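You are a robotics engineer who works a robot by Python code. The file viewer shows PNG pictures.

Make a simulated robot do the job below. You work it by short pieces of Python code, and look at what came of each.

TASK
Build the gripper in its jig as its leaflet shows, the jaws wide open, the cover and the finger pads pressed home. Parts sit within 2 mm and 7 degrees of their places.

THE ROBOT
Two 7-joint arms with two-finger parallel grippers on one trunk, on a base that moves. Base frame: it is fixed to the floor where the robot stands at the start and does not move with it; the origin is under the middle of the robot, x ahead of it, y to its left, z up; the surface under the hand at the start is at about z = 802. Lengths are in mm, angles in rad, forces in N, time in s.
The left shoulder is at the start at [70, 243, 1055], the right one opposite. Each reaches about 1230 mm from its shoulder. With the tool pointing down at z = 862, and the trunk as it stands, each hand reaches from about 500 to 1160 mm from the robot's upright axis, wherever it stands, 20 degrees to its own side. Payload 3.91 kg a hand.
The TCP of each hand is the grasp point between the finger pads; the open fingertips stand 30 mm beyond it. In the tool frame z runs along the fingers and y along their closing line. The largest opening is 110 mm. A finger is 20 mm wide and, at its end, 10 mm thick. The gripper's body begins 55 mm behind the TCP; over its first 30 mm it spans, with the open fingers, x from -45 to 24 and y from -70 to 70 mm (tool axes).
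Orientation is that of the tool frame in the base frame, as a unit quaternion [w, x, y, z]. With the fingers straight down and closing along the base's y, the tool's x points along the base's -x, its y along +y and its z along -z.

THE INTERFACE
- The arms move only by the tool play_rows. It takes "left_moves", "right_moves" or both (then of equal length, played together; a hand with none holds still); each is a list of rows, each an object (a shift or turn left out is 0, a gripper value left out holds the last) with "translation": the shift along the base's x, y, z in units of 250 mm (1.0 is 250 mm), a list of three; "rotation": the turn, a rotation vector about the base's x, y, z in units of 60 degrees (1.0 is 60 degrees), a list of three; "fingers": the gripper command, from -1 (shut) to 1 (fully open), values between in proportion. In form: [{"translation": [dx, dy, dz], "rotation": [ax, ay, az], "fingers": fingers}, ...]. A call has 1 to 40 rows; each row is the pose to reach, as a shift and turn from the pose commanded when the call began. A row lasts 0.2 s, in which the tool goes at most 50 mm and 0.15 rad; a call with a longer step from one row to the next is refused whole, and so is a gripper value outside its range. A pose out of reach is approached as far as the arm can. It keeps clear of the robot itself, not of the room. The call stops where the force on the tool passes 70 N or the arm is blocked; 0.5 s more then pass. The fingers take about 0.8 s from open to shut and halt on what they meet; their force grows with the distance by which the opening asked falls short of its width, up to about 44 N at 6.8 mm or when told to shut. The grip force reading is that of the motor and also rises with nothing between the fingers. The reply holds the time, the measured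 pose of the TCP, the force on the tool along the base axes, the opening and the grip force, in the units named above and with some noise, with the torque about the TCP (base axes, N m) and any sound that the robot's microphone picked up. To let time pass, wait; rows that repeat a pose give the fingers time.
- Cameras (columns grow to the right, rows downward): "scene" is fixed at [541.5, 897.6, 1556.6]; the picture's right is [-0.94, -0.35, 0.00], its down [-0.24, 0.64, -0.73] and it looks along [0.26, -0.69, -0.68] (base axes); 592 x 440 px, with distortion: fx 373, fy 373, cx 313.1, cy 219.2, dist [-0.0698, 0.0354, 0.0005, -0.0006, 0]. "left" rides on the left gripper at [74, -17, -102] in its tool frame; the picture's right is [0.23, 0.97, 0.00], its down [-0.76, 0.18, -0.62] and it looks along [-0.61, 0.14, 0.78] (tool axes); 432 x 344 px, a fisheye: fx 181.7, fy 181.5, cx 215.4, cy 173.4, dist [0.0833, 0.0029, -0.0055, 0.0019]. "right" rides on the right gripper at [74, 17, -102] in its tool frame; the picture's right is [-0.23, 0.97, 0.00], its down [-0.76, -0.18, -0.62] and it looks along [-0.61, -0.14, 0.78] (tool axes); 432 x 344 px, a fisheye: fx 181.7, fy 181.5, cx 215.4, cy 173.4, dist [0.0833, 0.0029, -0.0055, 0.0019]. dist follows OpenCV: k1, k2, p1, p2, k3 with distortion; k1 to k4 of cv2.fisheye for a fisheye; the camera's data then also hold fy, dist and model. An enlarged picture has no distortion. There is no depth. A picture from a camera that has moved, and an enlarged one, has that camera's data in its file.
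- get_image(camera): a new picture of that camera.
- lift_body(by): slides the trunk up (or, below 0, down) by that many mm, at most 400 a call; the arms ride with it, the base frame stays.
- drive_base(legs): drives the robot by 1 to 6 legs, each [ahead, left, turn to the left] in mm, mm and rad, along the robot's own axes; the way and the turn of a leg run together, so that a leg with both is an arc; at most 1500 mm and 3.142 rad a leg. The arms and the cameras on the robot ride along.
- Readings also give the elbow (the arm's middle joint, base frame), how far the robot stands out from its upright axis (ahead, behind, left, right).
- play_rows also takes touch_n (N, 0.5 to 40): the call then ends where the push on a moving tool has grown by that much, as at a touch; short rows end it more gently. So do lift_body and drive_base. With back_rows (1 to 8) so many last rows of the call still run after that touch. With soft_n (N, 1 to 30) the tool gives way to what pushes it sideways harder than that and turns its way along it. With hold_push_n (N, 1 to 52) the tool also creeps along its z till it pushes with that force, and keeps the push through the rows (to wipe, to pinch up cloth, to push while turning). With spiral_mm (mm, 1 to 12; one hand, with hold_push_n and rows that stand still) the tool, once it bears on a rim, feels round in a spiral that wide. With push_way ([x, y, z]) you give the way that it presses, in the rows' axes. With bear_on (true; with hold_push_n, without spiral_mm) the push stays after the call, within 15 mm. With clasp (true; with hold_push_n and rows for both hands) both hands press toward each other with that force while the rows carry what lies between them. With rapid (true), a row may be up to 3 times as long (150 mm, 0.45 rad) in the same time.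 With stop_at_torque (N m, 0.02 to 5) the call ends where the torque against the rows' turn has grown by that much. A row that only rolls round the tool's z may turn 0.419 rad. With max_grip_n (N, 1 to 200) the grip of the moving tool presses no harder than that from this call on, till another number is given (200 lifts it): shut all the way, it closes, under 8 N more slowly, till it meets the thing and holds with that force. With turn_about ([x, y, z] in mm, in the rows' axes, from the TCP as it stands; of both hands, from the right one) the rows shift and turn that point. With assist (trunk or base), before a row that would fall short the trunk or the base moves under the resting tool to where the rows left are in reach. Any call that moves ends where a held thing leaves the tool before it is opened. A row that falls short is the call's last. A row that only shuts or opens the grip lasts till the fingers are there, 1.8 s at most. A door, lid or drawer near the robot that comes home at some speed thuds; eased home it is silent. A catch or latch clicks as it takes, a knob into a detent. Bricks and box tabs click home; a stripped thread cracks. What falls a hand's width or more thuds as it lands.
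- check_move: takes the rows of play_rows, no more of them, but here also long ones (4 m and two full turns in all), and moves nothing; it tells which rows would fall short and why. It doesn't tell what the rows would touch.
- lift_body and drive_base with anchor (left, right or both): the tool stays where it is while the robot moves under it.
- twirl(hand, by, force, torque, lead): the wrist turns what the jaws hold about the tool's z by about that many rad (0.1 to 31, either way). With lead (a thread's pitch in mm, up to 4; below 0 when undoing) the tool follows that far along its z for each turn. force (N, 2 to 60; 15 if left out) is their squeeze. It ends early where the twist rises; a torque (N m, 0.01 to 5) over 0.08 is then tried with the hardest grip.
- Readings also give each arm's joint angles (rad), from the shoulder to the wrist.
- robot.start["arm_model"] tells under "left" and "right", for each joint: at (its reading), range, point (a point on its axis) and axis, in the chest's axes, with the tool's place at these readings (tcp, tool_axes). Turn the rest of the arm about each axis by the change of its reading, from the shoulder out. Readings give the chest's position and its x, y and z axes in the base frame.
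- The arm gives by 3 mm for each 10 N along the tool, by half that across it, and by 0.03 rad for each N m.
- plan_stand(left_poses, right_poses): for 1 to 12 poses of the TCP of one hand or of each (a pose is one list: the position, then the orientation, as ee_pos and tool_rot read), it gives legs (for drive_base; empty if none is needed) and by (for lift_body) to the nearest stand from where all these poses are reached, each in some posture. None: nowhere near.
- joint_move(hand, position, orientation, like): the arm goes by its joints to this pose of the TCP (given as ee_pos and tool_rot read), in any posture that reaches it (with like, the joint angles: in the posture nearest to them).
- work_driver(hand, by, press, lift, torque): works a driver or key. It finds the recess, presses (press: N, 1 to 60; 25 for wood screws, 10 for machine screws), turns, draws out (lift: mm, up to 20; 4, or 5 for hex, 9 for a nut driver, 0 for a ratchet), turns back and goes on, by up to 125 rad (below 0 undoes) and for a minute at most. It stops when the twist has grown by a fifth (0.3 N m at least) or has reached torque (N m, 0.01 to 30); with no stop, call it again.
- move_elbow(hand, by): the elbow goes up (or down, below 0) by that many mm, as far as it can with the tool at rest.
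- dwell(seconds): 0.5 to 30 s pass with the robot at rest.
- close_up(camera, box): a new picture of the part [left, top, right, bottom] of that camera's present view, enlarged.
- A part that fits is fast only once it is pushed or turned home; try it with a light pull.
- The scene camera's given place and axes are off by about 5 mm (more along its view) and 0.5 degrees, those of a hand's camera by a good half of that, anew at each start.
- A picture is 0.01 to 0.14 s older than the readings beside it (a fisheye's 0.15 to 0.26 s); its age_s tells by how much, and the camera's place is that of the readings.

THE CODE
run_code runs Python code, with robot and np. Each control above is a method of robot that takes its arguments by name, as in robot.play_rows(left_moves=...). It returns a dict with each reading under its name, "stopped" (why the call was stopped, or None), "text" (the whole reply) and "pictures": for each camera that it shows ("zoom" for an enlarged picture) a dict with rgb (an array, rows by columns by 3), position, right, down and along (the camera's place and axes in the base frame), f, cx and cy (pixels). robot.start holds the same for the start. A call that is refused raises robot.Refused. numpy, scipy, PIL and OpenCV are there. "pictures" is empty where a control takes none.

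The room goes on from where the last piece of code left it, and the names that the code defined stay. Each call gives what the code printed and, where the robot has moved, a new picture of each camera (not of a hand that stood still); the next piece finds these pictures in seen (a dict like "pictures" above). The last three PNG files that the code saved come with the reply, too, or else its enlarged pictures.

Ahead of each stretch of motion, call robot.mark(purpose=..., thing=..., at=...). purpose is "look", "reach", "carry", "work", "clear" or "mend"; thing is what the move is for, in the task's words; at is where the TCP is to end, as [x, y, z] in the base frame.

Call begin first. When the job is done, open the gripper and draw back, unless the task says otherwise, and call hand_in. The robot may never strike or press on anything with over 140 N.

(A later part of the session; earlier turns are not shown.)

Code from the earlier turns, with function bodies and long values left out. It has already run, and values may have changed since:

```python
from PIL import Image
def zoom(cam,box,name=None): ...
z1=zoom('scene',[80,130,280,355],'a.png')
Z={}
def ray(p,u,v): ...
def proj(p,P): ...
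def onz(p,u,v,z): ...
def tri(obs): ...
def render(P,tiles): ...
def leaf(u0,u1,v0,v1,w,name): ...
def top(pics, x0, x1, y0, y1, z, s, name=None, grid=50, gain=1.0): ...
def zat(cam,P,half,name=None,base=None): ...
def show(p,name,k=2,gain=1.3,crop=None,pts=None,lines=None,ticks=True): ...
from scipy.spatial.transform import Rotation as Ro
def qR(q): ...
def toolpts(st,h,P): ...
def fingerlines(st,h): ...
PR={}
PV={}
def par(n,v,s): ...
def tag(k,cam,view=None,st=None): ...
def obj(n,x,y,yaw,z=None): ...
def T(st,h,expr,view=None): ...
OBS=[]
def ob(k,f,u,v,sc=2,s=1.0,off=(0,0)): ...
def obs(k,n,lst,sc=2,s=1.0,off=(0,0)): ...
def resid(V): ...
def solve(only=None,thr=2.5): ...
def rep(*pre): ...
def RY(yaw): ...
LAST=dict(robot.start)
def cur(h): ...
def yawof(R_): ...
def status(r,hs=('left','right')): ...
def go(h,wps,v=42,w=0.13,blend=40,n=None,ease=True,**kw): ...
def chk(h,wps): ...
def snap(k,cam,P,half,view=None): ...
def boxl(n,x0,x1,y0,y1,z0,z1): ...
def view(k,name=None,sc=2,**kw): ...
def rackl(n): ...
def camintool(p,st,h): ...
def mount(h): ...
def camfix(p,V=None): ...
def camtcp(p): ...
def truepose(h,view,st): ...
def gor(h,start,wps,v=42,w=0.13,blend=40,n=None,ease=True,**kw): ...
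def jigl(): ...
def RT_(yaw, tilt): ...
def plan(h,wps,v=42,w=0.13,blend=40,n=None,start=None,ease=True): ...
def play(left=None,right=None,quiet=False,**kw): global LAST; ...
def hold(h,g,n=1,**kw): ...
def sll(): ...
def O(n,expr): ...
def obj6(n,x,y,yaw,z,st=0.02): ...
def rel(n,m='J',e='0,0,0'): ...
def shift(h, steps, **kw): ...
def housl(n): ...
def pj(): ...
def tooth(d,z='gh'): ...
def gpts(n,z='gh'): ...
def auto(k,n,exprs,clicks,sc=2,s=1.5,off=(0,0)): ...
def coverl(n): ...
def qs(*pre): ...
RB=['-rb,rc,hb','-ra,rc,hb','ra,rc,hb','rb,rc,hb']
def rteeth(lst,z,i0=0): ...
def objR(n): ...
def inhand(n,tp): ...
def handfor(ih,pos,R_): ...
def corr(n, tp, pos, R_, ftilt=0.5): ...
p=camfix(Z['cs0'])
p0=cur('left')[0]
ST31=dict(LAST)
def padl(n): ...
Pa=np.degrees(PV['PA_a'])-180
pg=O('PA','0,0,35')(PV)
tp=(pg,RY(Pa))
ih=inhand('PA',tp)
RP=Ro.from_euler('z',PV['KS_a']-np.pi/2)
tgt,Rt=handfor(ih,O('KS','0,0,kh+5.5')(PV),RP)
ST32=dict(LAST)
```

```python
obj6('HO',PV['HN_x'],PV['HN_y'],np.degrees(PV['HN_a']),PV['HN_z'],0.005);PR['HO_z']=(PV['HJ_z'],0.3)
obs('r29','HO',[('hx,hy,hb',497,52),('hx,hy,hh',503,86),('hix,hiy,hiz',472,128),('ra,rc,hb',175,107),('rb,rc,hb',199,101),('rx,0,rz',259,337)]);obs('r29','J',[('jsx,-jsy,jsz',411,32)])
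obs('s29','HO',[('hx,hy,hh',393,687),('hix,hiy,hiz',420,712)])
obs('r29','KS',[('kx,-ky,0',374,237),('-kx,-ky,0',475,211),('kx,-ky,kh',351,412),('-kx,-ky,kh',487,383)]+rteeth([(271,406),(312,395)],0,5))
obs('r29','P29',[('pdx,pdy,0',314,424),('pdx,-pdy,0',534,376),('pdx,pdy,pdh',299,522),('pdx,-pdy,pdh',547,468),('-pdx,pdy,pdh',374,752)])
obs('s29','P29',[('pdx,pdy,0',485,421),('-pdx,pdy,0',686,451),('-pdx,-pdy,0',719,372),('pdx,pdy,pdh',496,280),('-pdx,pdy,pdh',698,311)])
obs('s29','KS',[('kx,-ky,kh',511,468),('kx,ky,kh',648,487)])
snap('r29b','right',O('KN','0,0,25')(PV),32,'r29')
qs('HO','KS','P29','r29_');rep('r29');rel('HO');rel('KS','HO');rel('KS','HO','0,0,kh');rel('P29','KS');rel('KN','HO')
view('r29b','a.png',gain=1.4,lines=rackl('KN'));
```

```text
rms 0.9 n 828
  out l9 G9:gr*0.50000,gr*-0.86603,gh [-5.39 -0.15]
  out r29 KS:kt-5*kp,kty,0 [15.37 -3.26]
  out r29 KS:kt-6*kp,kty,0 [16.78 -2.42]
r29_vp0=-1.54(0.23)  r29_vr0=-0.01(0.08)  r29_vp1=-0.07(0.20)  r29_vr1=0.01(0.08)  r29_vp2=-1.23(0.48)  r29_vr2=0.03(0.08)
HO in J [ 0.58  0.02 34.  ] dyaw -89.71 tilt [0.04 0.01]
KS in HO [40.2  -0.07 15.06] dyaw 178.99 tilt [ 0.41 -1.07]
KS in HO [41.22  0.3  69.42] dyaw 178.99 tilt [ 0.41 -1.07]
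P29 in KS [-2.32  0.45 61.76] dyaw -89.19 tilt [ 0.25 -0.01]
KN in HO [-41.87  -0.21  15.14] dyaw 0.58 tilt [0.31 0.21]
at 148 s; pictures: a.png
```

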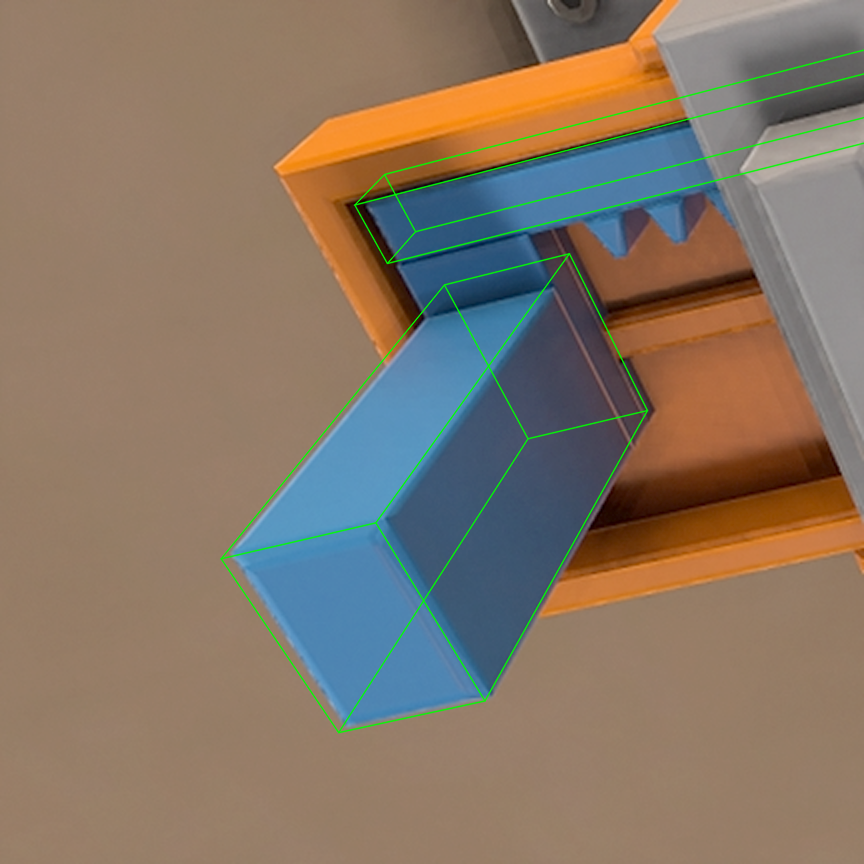

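```python
OBS[:]=[o for o in OBS if not (o[0]=='r29' and 'kt-' in o[1].name)]
obs('r29','KS',rteeth([(271,406),(312,395)],0,4))
obs('r29b','HO',[('-hx,hy,hh',275,168),('-hx,hy,hb',329,119),('-hix,hiy,hiz',346,205)],s=1.5)
obs('r29b','KN',[('-kx,kb,kbh',366,202),('kx,-ky,0',655,410),('-kx,ky,kh',231,556),('kx,ky,kh',386,518),('kx,-ky,kh',493,697),('-kx,-ky,kh',346,729)],s=1.5)
qs('HO','KS','KN','P29','r29_','r27_');rep('r29');rel('HO');rel('KS','HO');rel('KS','HO','0,0,kh');rel('P29','KS');rel('KN','HO');rel('KN','HO','0,0,kh');
```

```text
rms 0.68 n 837
  out l9 G9:gr*0.50000,gr*-0.86603,gh [-5.39 -0.15]
r29_vp0=-1.24(0.18)  r29_vr0=-0.01(0.08)  r29_vp1=0.11(0.20)  r29_vr1=0.04(0.07)  r29_vp2=-0.38(0.31)  r29_vr2=-0.01(0.07)
HO in J [ 0.52  0.2  34.11] dyaw -89.51 tilt [0.16 0.08]
KS in HO [41.34  0.24 14.95] dyaw 180.19 tilt [-0.  -0.1]
KS in HO [41.43  0.24 69.32] dyaw 180.19 tilt [-0.  -0.1]
P29 in KS [-1.09  0.94 61.92] dyaw -90.62 tilt [ 0.26 -0.01]
KN in HO [-41.43  -0.09  14.97] dyaw 0.10 tilt [0.19 0.07]
KN in HO [-41.36  -0.27  69.33] dyaw 0.10 tilt [0.19 0.07]
at 148 s; pictures: none, as the robot has not moved
```

```python
tp=truepose('right','r29',ST32)
pos=O('KS','-0.3,0,kh')(PV);pos[2]=PV['P29_z'];RP=Ro.from_euler('z',PV['KS_a']-np.pi/2)
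dx,rv=corr('P29',tp,pos,RP,0.0);print(dx,rv)
robot.mark(purpose='work',thing='finger pad',at=[float(tp[0][0]+dx[0]),float(tp[0][1]+dx[1]),925])
shift('right',[(dx*f+[0,0,-z],rv*f) for f,z in ((1,1),(1,2.5),(1,4),(1,5.5),(1,7),(1,9),(1,12),(1,15),(1,18),(1,20.5),(1,22.5),(1,24),(1,25.5),(1,27),(1,28))],touch_n=13)
ST33=dict(LAST)
snap('r30','right',O('KS','0,0,40')(PV),52,'r30');snap('s30','scene',O('KS','0,0,55')(PV),16)
obj6('PR',*O('KS','0,0,kh')(PV)[:2],np.degrees(PV['KS_a'])-90,PV['KS_z']+38.5,0.01)
view('r30','a.png',gain=1.6);view('s30','b.png',gain=1.6,lines=padl('PR'));
```

```text
[0.89 0.74 0.  ] [-0.   -0.    0.62]
right pos [806.8, -246.3, 939.9] ypr [-175.87   -0.12   -0.11] F [-1.5, -1.4, 2.2] T [-0.07, 0.0, 0.0] open 21.1 gf 43.9
t 150.1 stopped: stopped in row 9 (right hand): the force on the tool changed by as much as was asked; the commanded pose now lies on the row's line, as far along as the tool got ["right joints allow a turn about the tool's z of: [2.094, -3.665]", "stopped in row 9 (right hand): the force on the tool changed by as much as was asked; the commanded pose now lies on the row's line, as far along as the tool got"]
at 150 s; pictures: scene, right, a.png, b.png
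```

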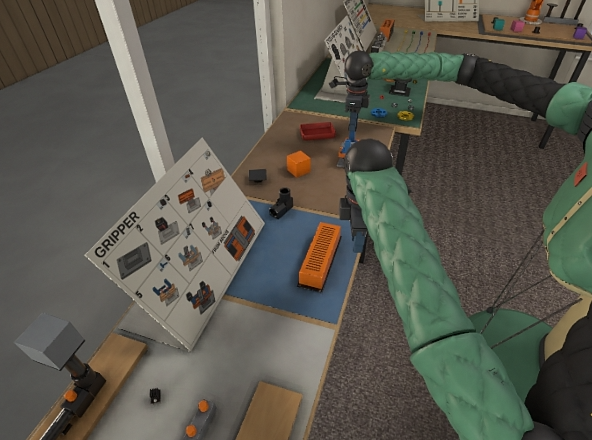

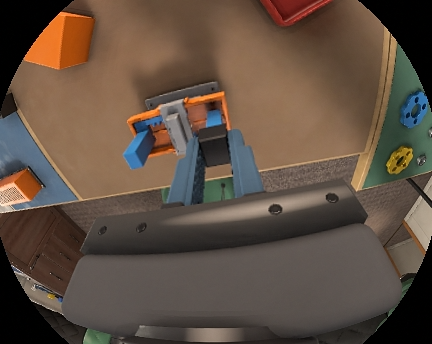

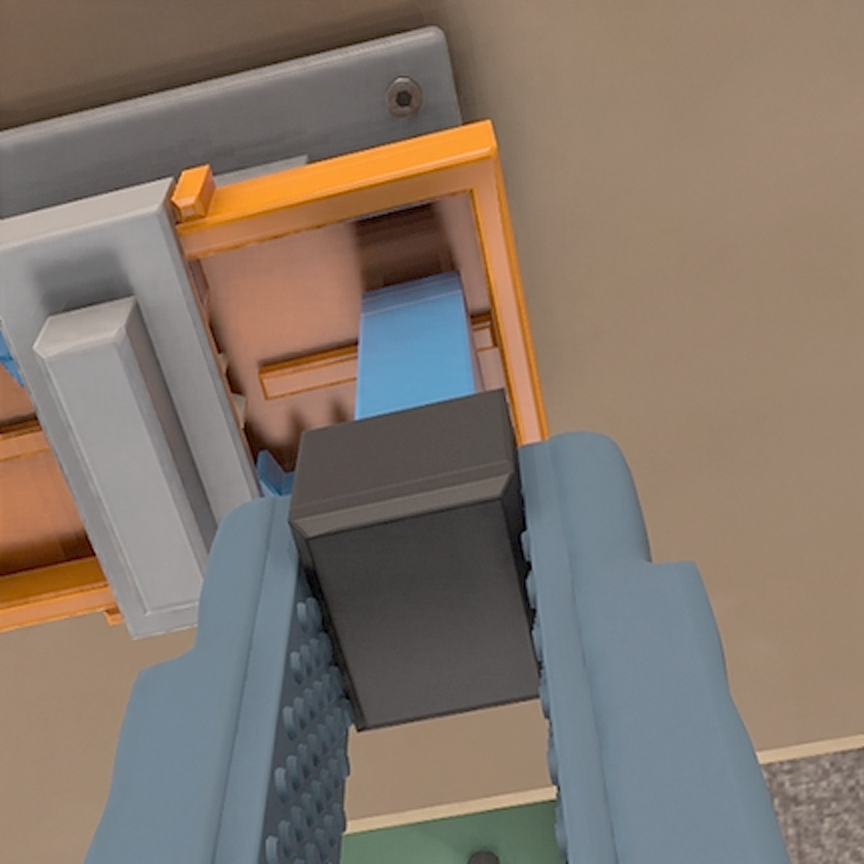

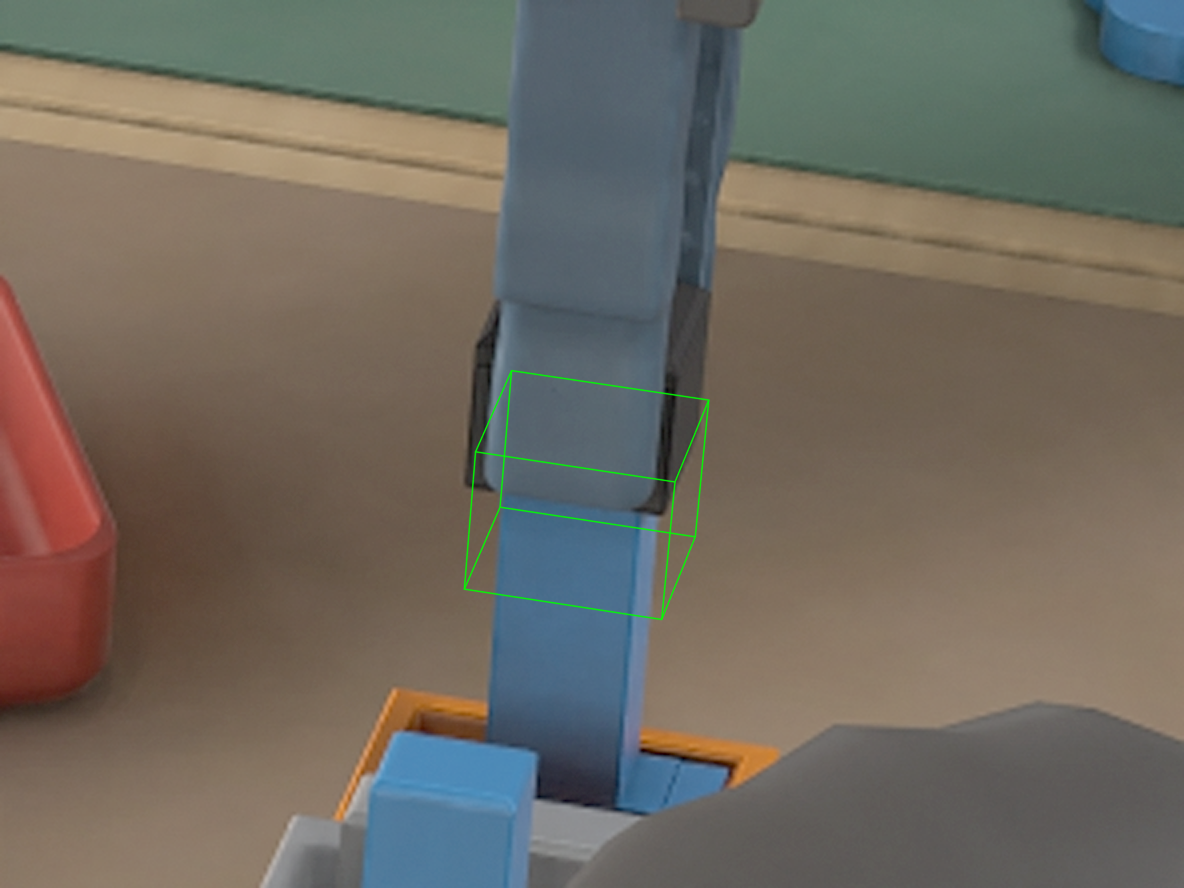

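```python
obj6('HP',PV['HO_x'],PV['HO_y'],np.degrees(PV['HO_a']),PV['HO_z'],0.007);PR['HP_z']=(PV['HJ_z'],0.3)
obj6('KT',PV['KS_x'],PV['KS_y'],np.degrees(PV['KS_a']),PV['KS_z'],0.02);PR['KT_z']=(PV['KS_z'],0.4);PR['KT_a']=(PV['KS_a'],0.015)
obj6('P30',PV['P29_x'],PV['P29_y'],np.degrees(PV['P29_a']),PV['P29_z']-9,0.015)
obs('r30','HP',[('hx,hy,hb',490,119),('hx,hy,hh',496,152),('hix,hiy,hiz',470,192),('ra,rc,hb',183,169),('rb,rc,hb',208,164),('rx,0,rz',262,386)]);obs('r30','J',[('jsx,-jsy,jsz',404,97)])
obs('s30','HP',[('hx,hy,hh',395,687),('hix,hiy,hiz',421,712)])
obs('r30','KT',[('kx,-ky,0',363,293),('-kx,-ky,0',458,269)]+rteeth([(264,451)],0,4))
obs('r30','P30',[('pdx,pdy,0',303,432),('pdx,-pdy,0',503,389),('pdx,pdy,pdh',289,521),('pdx,-pdy,pdh',516,472),('-pdx,pdy,pdh',358,732)])
obs('s30','P30',[('pdx,pdy,0',464,486),('-pdx,pdy,0',666,514),('pdx,pdy,pdh',475,345),('-pdx,pdy,pdh',677,375)])
obs('s30','KT',[('kx,ky,kbh',615,808)],s=1.5)
qs('HP','KT','P30','r30_');rep('r30');rel('HP');rel('KT','HP');rel('P30','HP');
snap('r30b','right',O('KN','0,0,25')(PV),34,'r30');view('r30b','a.png',gain=1.4,lines=rackl('KN'));
```

```text
rms 0.68 n 859
  out l9 G9:gr*0.50000,gr*-0.86603,gh [-5.39 -0.15]
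r30_vp0=0.48(0.25)  r30_vr0=-0.01(0.08)  r30_vp1=-0.84(0.30)  r30_vr1=-0.02(0.08)  r30_vp2=-0.25(0.54)  r30_vr2=0.00(0.08)
HP in J [ 0.4  -0.09 34.08] dyaw -89.56 tilt [0.14 0.19]
KT in HP [40.23  0.48 15.13] dyaw 180.74 tilt [ 0.36 -0.31]
P30 in HP [40.65  1.28 68.39] dyaw 90.32 tilt [0.23 0.32]
at 150 s; pictures: a.png
```

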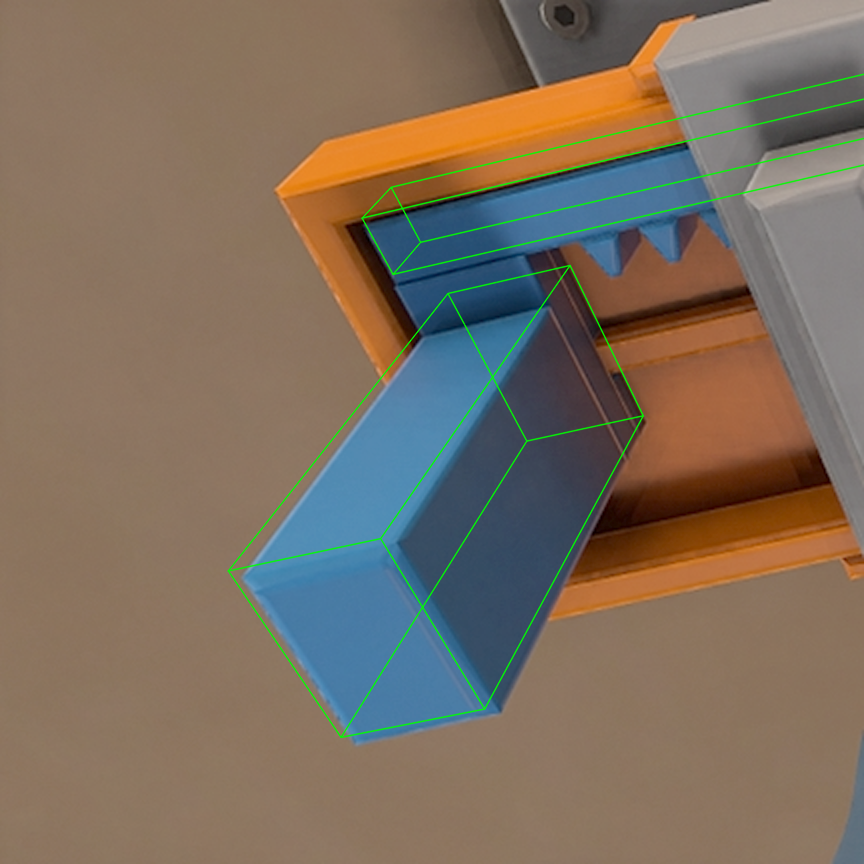

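```python
dx=objR('HP').apply([1.7,-1.0,0]);dx[2]=0;print(dx)
shift('right',[dx*f+[0,0,-z] for f,z in ((0.6,0),(0.8,1.5),(1,3.5),(1,6),(1,9),(1,12),(1,14),(1,16),(1,17.5),(1,19),(1,20.5))],touch_n=20)
ST34=dict(LAST)
snap('r31','right',O('KS','20,0,30')(PV),70,'r31');snap('s31','scene',O('KS','0,0,55')(PV),16)
view('r31','a.png',gain=1.6);view('s31','b.png',gain=1.6,lines=padl('PR'));
```

```text
[-0.89 -1.76  0.  ]
right pos [805.5, -248.7, 923.4] ypr [-175.99   -0.1     0.35] F [-0.6, -0.9, 11.2] T [0.18, 0.18, 0.03] open 21.1 gf 44.0
t 152.7 stopped: None ["right joints allow a turn about the tool's z of: [2.094, -3.665]", 'heard: snap']
at 153 s; pictures: scene, right, a.png, b.png
```

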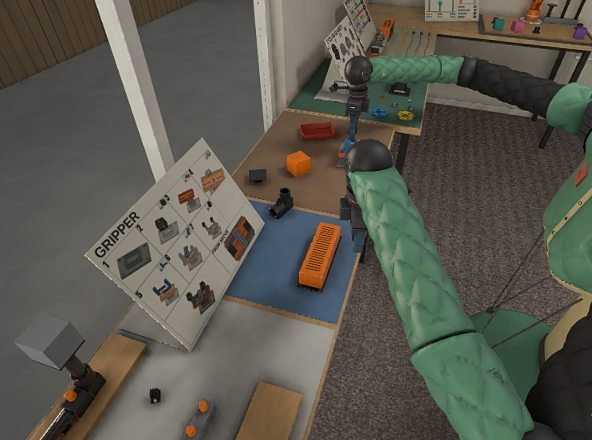

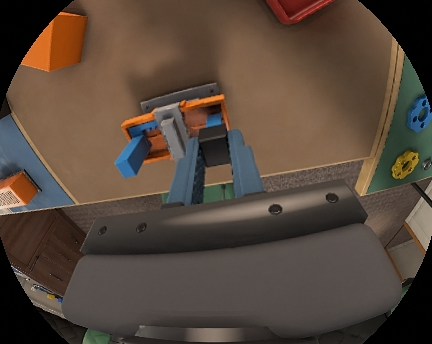

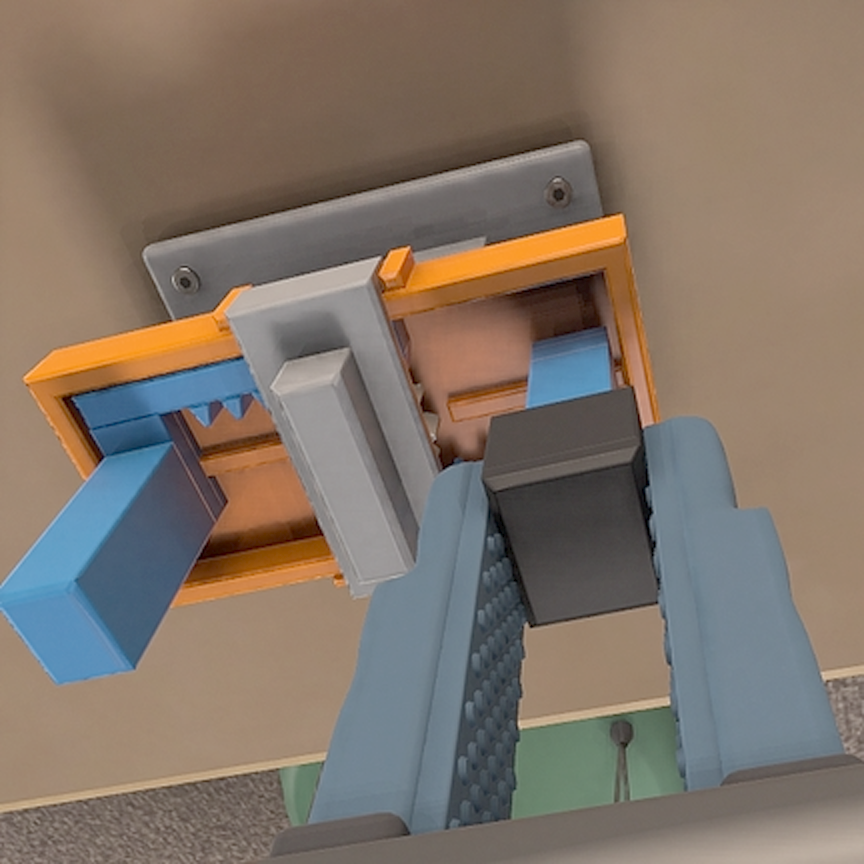

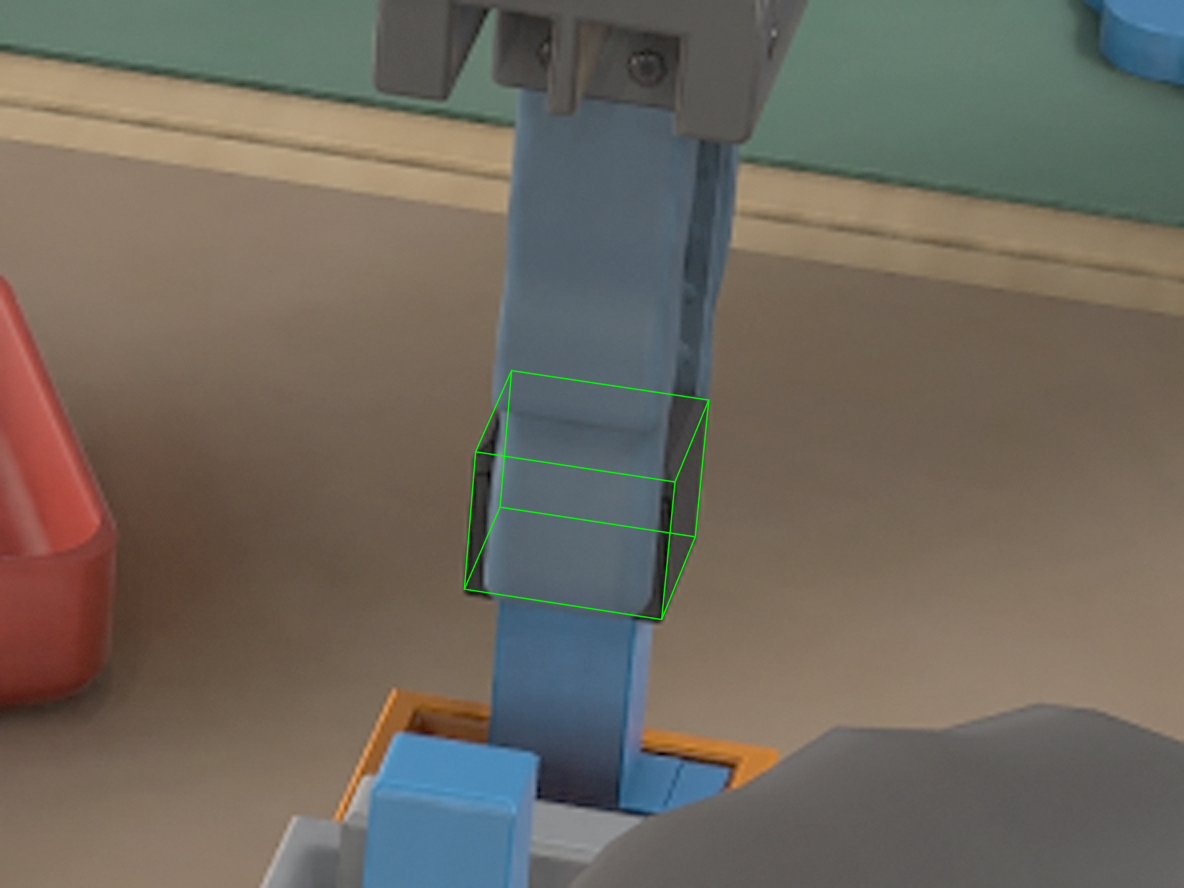

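```python
def newstate(s):
    obj6('H'+s,PV['HO_x'],PV['HO_y'],np.degrees(PV['HO_a']),PV['HO_z'],0.01);PR['H'+s+'_z']=(PV['HJ_z'],0.4)
    for n,o in (('R'+s,'KS'),('L'+s,'KN')):
        obj6(n,PV[o+'_x'],PV[o+'_y'],np.degrees(PV[o+'_a']),PV[o+'_z'],0.012);PR[n+'_z']=(PV[o+'_z'],0.5);PR[n+'_a']=(PV[o+'_a'],0.015)
newstate('31')
obs('r31','H31',[('hx,hy,hb',622,213),('hx,hy,hh',626,238),('hix,hiy,hiz',604,271),('-hx,hy,hh',24,379),('-hx,hy,hb',54,350),('-hix,hiy,hiz',63,399),('rx,0,rz',450,409)]);obs('r31','J',[('jsx,-jsy,jsz',558,193),('jsx,jsy,jsz',184,281)])
obs('s31','H31',[('hx,hy,hh',395,689)])
obs('r31','R31',[('kx,-ky,0',533,342),('-kx,-ky,0',603,326)])
obs('r31','L31',[('-kx,kb,kbh',73,398),('kx,-ky,0',228,501),('kx,ky,kh',76,582),('kx,-ky,kh',136,668),('-kx,-ky,kh',57,685)])
obs('s31','L31',[('-kx,ky,kh',369,788),('-kx,-ky,kh',515,809),('kx,-ky,kh',539,754),('kx,ky,kh',398,733)])
qs('H31','R31','L31','r31_');rel('H31');rel('R31','H31');rel('L31','H31');
```

```text
rms 0.68 n 880
  out l9 G9:gr*0.50000,gr*-0.86603,gh [-5.39 -0.15]
H31 in J [ 0.35 -0.34 33.87] dyaw -89.53 tilt [0.27 0.34]
R31 in H31 [41.23  0.3  15.14] dyaw 180.21 tilt [0.02 0.03]
L31 in H31 [-41.12  -0.13  15.39] dyaw -0.01 tilt [-0.02  0.61]
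at 153 s; pictures: none, as the robot has not moved
```

```python
dx=objR('H31').apply([2.2,-0.1,0]);dx[2]=0
robot.mark(purpose='work',thing='jaws',at=[806,-251,925])
shift('right',[[0,0,2],[0,0,3.1],dx*0.5+[0,0,3.1],dx+[0,0,3.1]])
ST35=dict(LAST)
snap('r32','right',O('KS','20,0,30')(PV),72,'r32')
view('r32','a.png',gain=1.6);
PBa=np.degrees(PV['PB_a']);print(PV['PB_x'],PV['PB_y'],PBa)
for lean in (15,20,25,30):
    Rg=RT_(PBa-180,-lean);pg=O('PB','0,0,9')(PV)-30*Rg.apply([0,0,1])
    print(lean,pg);chk('right',[([806,-250,975],-176),(pg+[-20,-20,90],Rg),(pg+[0,0,35],Rg),(pg,Rg)])
```

```text
right pos [806.6, -251.3, 923.0] ypr [-175.99   -0.21    0.47] F [0.6, 1.3, 5.4] T [0.2, 0.03, 0.0] open 21.1 gf 43.6
t 153.8 stopped: None ["right joints allow a turn about the tool's z of: [2.094, -3.665]"]
1090.835204418916 145.47124351433436 31.9112614319823
15 [1084.24  141.37  840.7 ]
right every row is in reach
20 [1082.13  140.05  839.92]
right every row is in reach
25 [1080.07  138.77  838.92]
right every row is in reach
30 [1078.1   137.54  837.71]
right every row is in reach
at 154 s; pictures: scene, a.png
```

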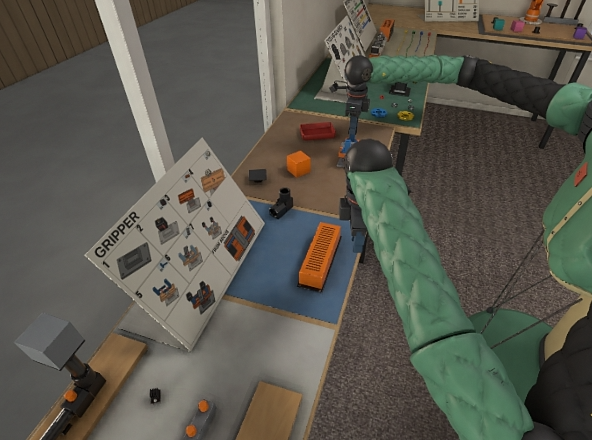

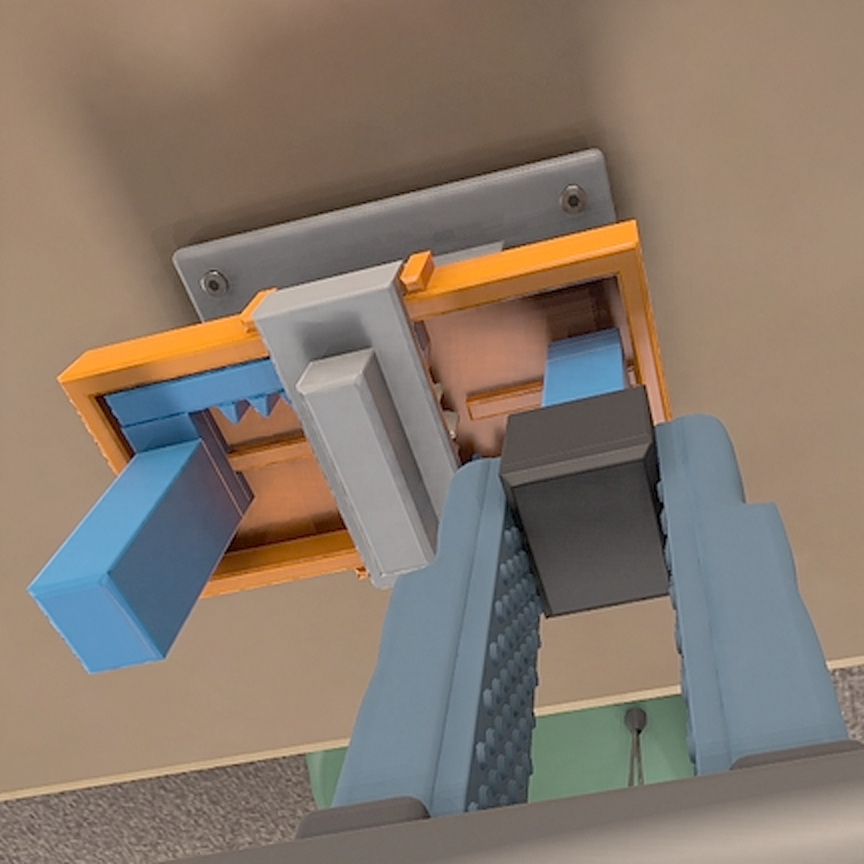

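```python
shift('right',[[0,0,1.2],dx*0.3+[0,0,1.7],dx*0.3+[0,0,1.7]])
ST36=dict(LAST)
snap('r33','right',O('KS','20,0,30')(PV),72,'r33')
view('r33','a.png',gain=1.6);
```

```text
right pos [806.8, -249.9, 924.1] ypr [-176.1    -0.11    0.23] F [-0.9, 0.1, 3.0] T [0.17, 0.07, 0.0] open 21.1 gf 44.4
t 154.5 stopped: None ["right joints allow a turn about the tool's z of: [2.094, -3.665]"]
at 155 s; pictures: scene, a.png
```

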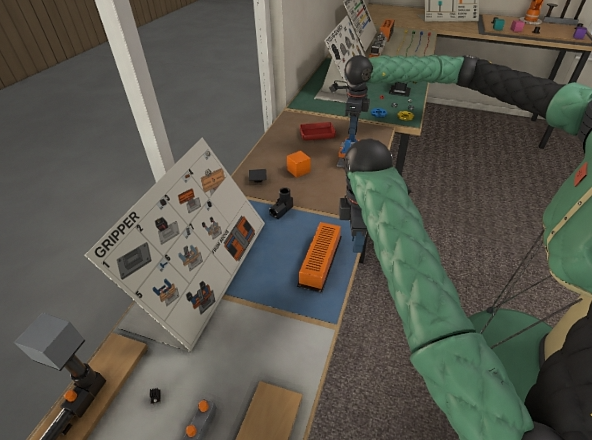

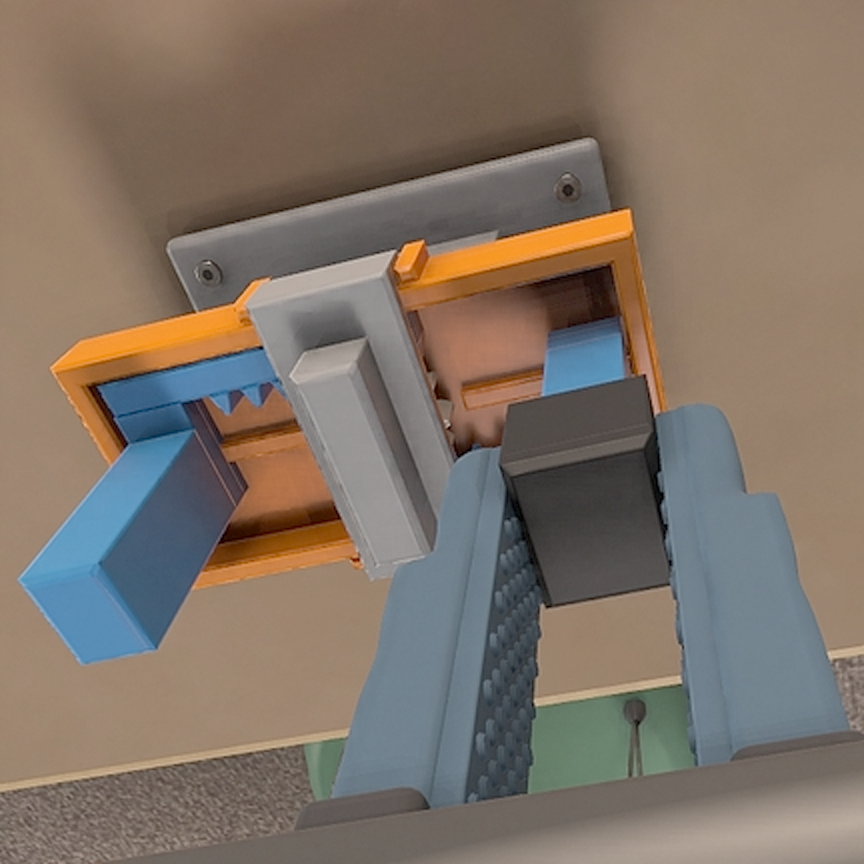

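```python
pz=camfix({**z1,'cam':'scene'})
ds=[ray(pz,*q)[0] for q in [(109,246),(345,16),(465,184),(320,433)]]
t=np.abs(np.linalg.svd(np.stack([ds[0],-ds[1],ds[2],-ds[3]],1))[2][-1]);sc=(803-pz['position'][2])/(ds[2][2]*t[2])
print(np.array([pz['position']+ds[i]*t[i]*sc for i in range(4)]))
Rg=RT_(PBa-180,-22);pg=O('PB','2,0,8.5')(PV)-30*Rg.apply([0,0,1]);pre=pg-38*Rg.apply([0,0,1])
for nm,q in dict(body=[24,-58,-55],body2=[24,-58,-85],cam=[105,-5,-115],wrist=[0,-50,-190]).items(): print(nm,pg+Rg.apply(q))
robot.mark(purpose='clear',thing='finger pad',at=[806,-250,975])
shift('right',[([0,0,0.6],None,38),[0,0,1]],quiet=True)
p0=cur('right')[0]
robot.mark(purpose='reach',thing='second finger pad',at=[float(a) for a in pg])
go('right',[(p0+[0,0,52],None,None),([960,-30,975],RT_(PBa-185,-18),None),(pre-60*Rg.apply([0,0,1])+[0,-15,0],Rg,None),(pre,Rg,None)],v=40,blend=25)
ST37=dict(LAST)
snap('r34','right',O('PB','0,0,12')(PV),32,'r34');snap('s34','scene',O('J','0,0,75')(PV),20)
view('r34','a.png',lines=boxl('PB','-pbx','pbx','-pby','pby',0,'pdh'),gain=1.7);view('s34','b.png',gain=1.5);
```

```text
[[1060.52  632.65 1072.49]
 [1086.09  210.69 1068.9 ]
 [ 941.84  198.62  803.  ]
 [ 916.27  620.59  806.59]]
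body [1053.73  190.69  899.03]
body2 [1044.19  184.75  926.84]
cam [1126.42  173.52  985.  ]
wrist [ 996.14  145.41 1015.21]
right pos [1072.0, 132.0, 873.2] ypr [-145.89  -18.47   12.51] F [0.0, 0.0, 0.2] T [-0.02, 0.01, 0.02] open 38.0 gf 0.1
t 159.6 stopped: None ["right joints allow a turn about the tool's z of: [2.967, -3.142]"]
at 160 s; pictures: scene, right, a.png, b.png
```

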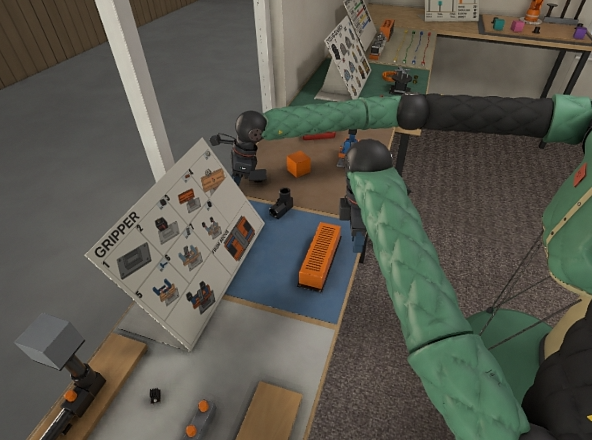

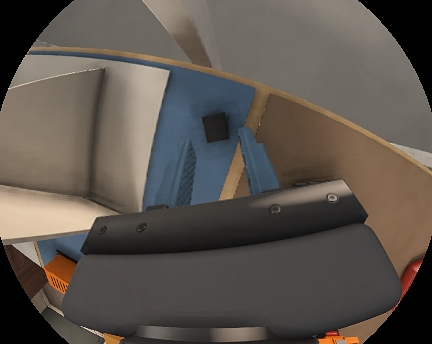

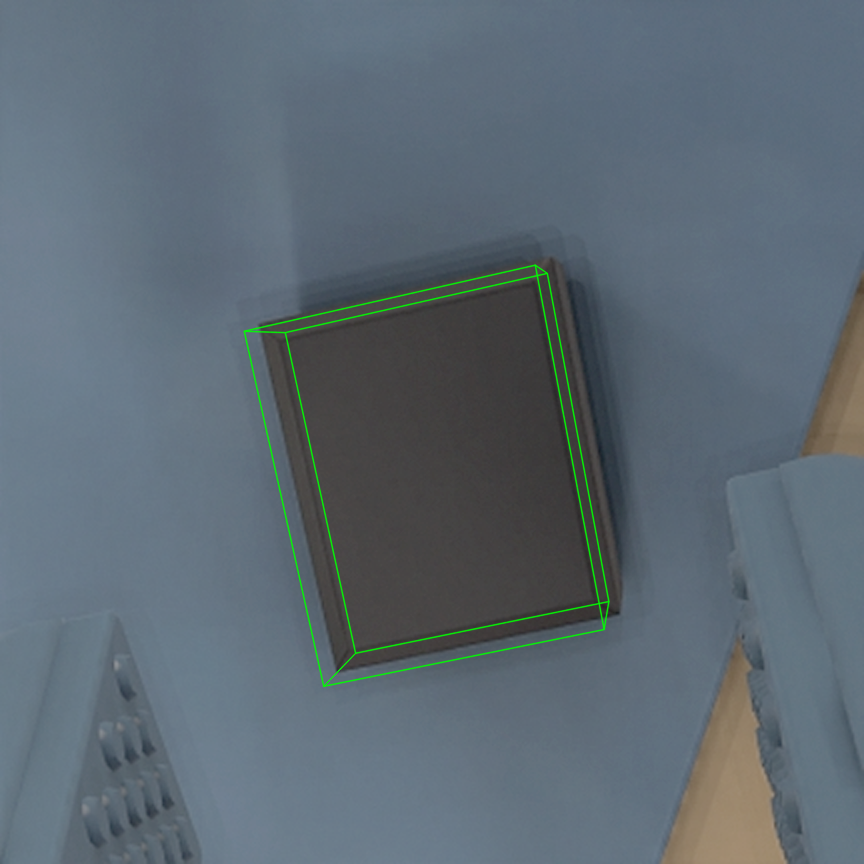

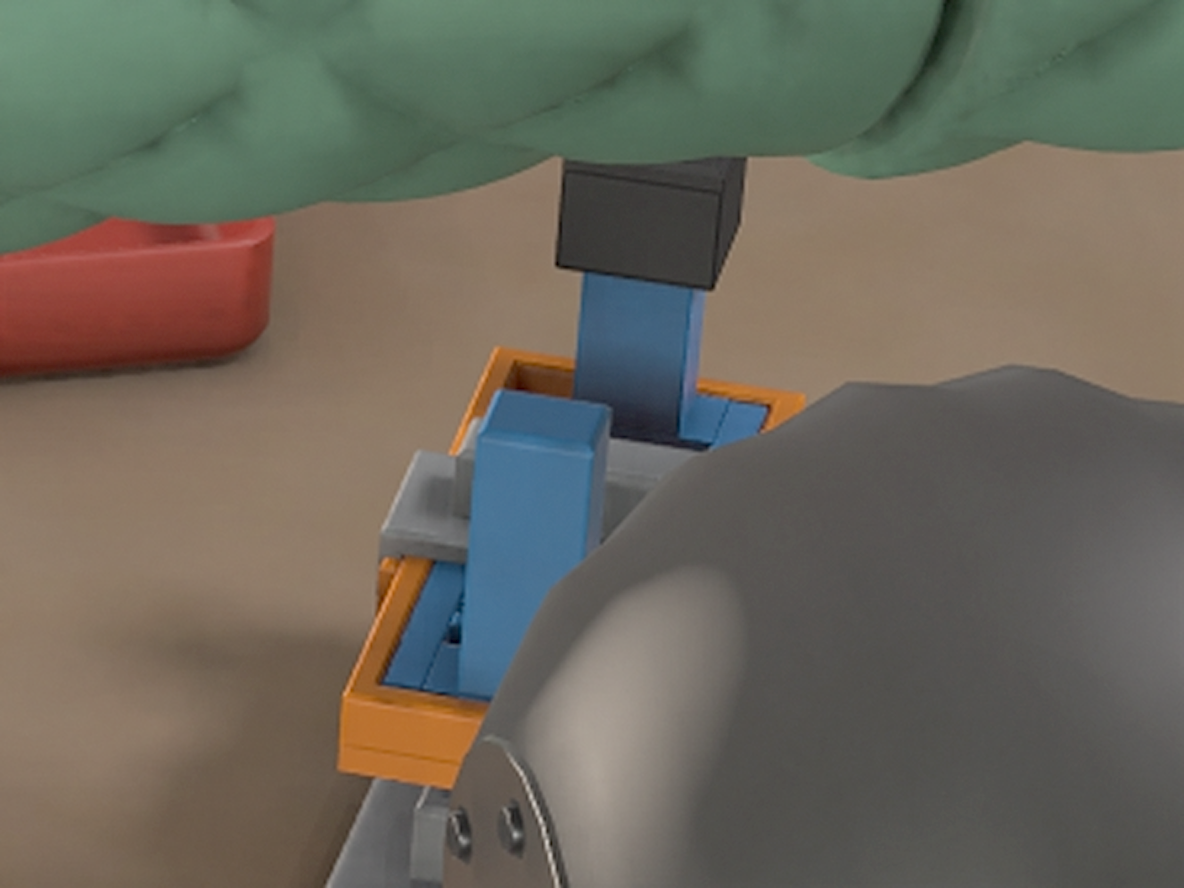

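```python
PR['pbx']=(PV['pdx'],0.05);PR['pby']=(PV['pdy'],0.05)
obs('r34','PB',[('pdx,pdy,pdh',259,324),('pdx,-pdy,pdh',553,258),('-pdx,-pdy,pdh',620,613),('-pdx,pdy,pdh',338,671)],s=1.2)
newstate('34')
for a_ in 'xy': PR['L34_'+a_]=(PV['L34_'+a_],1.0)
obs('s34','L34',[('-kx,ky,kh',476,436),('-kx,-ky,kh',592,453),('kx,-ky,kh',611,407),('kx,ky,kh',497,390)])
qs('PB','pb','r34_','L34');rep('PB','r34');rel('L34','HO','0,0,kh')
tp=truepose('right','r34',ST37);PBa=np.degrees(PV['PB_a'])
Rg=RT_(PBa-180,-22);pg=O('PB','2,0,8.5')(PV)-30*Rg.apply([0,0,1]);ax=Rg.apply([0,0,1])
gor('right',tp,[(pg,Rg,31)],v=14,touch_n=8)
assert LAST['stopped'] is None
hold('right',0,2)
assert 19<LAST['right_opening']<23
tp=(pg,Rg);ih=inhand('PB',tp)
RP=Ro.from_euler('z',PV['L34_a']+np.pi/2)
tgt,Rt=handfor(ih,O('L34','0,0,kh+5.5')(PV),RP);print(tgt,yawof(Rt))
robot.mark(purpose='carry',thing='second finger pad',at=[float(tgt[0]),float(tgt[1]),float(tgt[2]-22)])
gor('right',tp,[(pg-85*ax+[0,-12,0],None,None),([990,30,965],None,None),([tgt[0]+4,tgt[1]+4,972],Rt,None),(tgt,Rt,None)],v=36,blend=30)
ST38=dict(LAST)
snap('r35','right',O('L34','20,0,35')(PV),72,'r35');snap('r35b','right',O('L34','0,0,45')(PV),42,'r35');snap('s35','scene',O('L34','0,0,55')(PV),16)
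obj6('P35',*O('L34','0,0,kh')(PV)[:2],np.degrees(PV['L34_a'])+90,PV['L34_z']+60,0.012)
Image.fromarray(np.hstack([view('r35',gain=1.6),view('r35b',gain=1.6)])).save('a.png');view('s35','b.png',gain=1.6);
```

```text
rms 0.67 n 888
  out l9 G9:gr*0.50000,gr*-0.86603,gh [-5.39 -0.15]
PB_x=1090.84(0.26)  PB_y=145.47(0.20)  PB_a=32.02(0.27)
r34_vp0=-1.13(0.29)  r34_vr0=0.00(0.09)  r34_vp1=0.82(0.24)  r34_vr1=0.00(0.09)  r34_vp2=0.26(0.74)  r34_vr2=0.00(0.09)
L34 in HO [-41.59  -0.21  69.26] dyaw 0.17 tilt [-0.11 -0.04]
right pos [1082.3, 142.1, 841.1] ypr [-145.76  -18.36   12.01] F [-0.5, -0.3, -0.5] T [0.01, 0.02, 0.02] open 31.0 gf 0.1
t 161.5 stopped: None ["right joints allow a turn about the tool's z of: [2.967, -2.967]"]
right pos [1082.4, 142.6, 840.8] ypr [-145.94  -18.29   11.83] F [-0.1, -0.7, -0.2] T [-0.01, 0.02, 0.01] open 21.2 gf 44.3
t 162.2 stopped: None ["right joints allow a turn about the tool's z of: [2.967, -2.967]"]
[ 792.83 -165.5   947.91] [-175.81  -21.95    1.57]
right pos [792.2, -164.9, 950.6] ypr [-175.76  -21.87    1.4 ] F [-0.2, 0.1, -0.2] T [-0.01, 0.0, 0.03] open 21.2 gf 44.2
t 166.5 stopped: None ["right joints allow a turn about the tool's z of: [2.269, -4.014]"]
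at 167 s; pictures: scene, right, a.png, b.png
```

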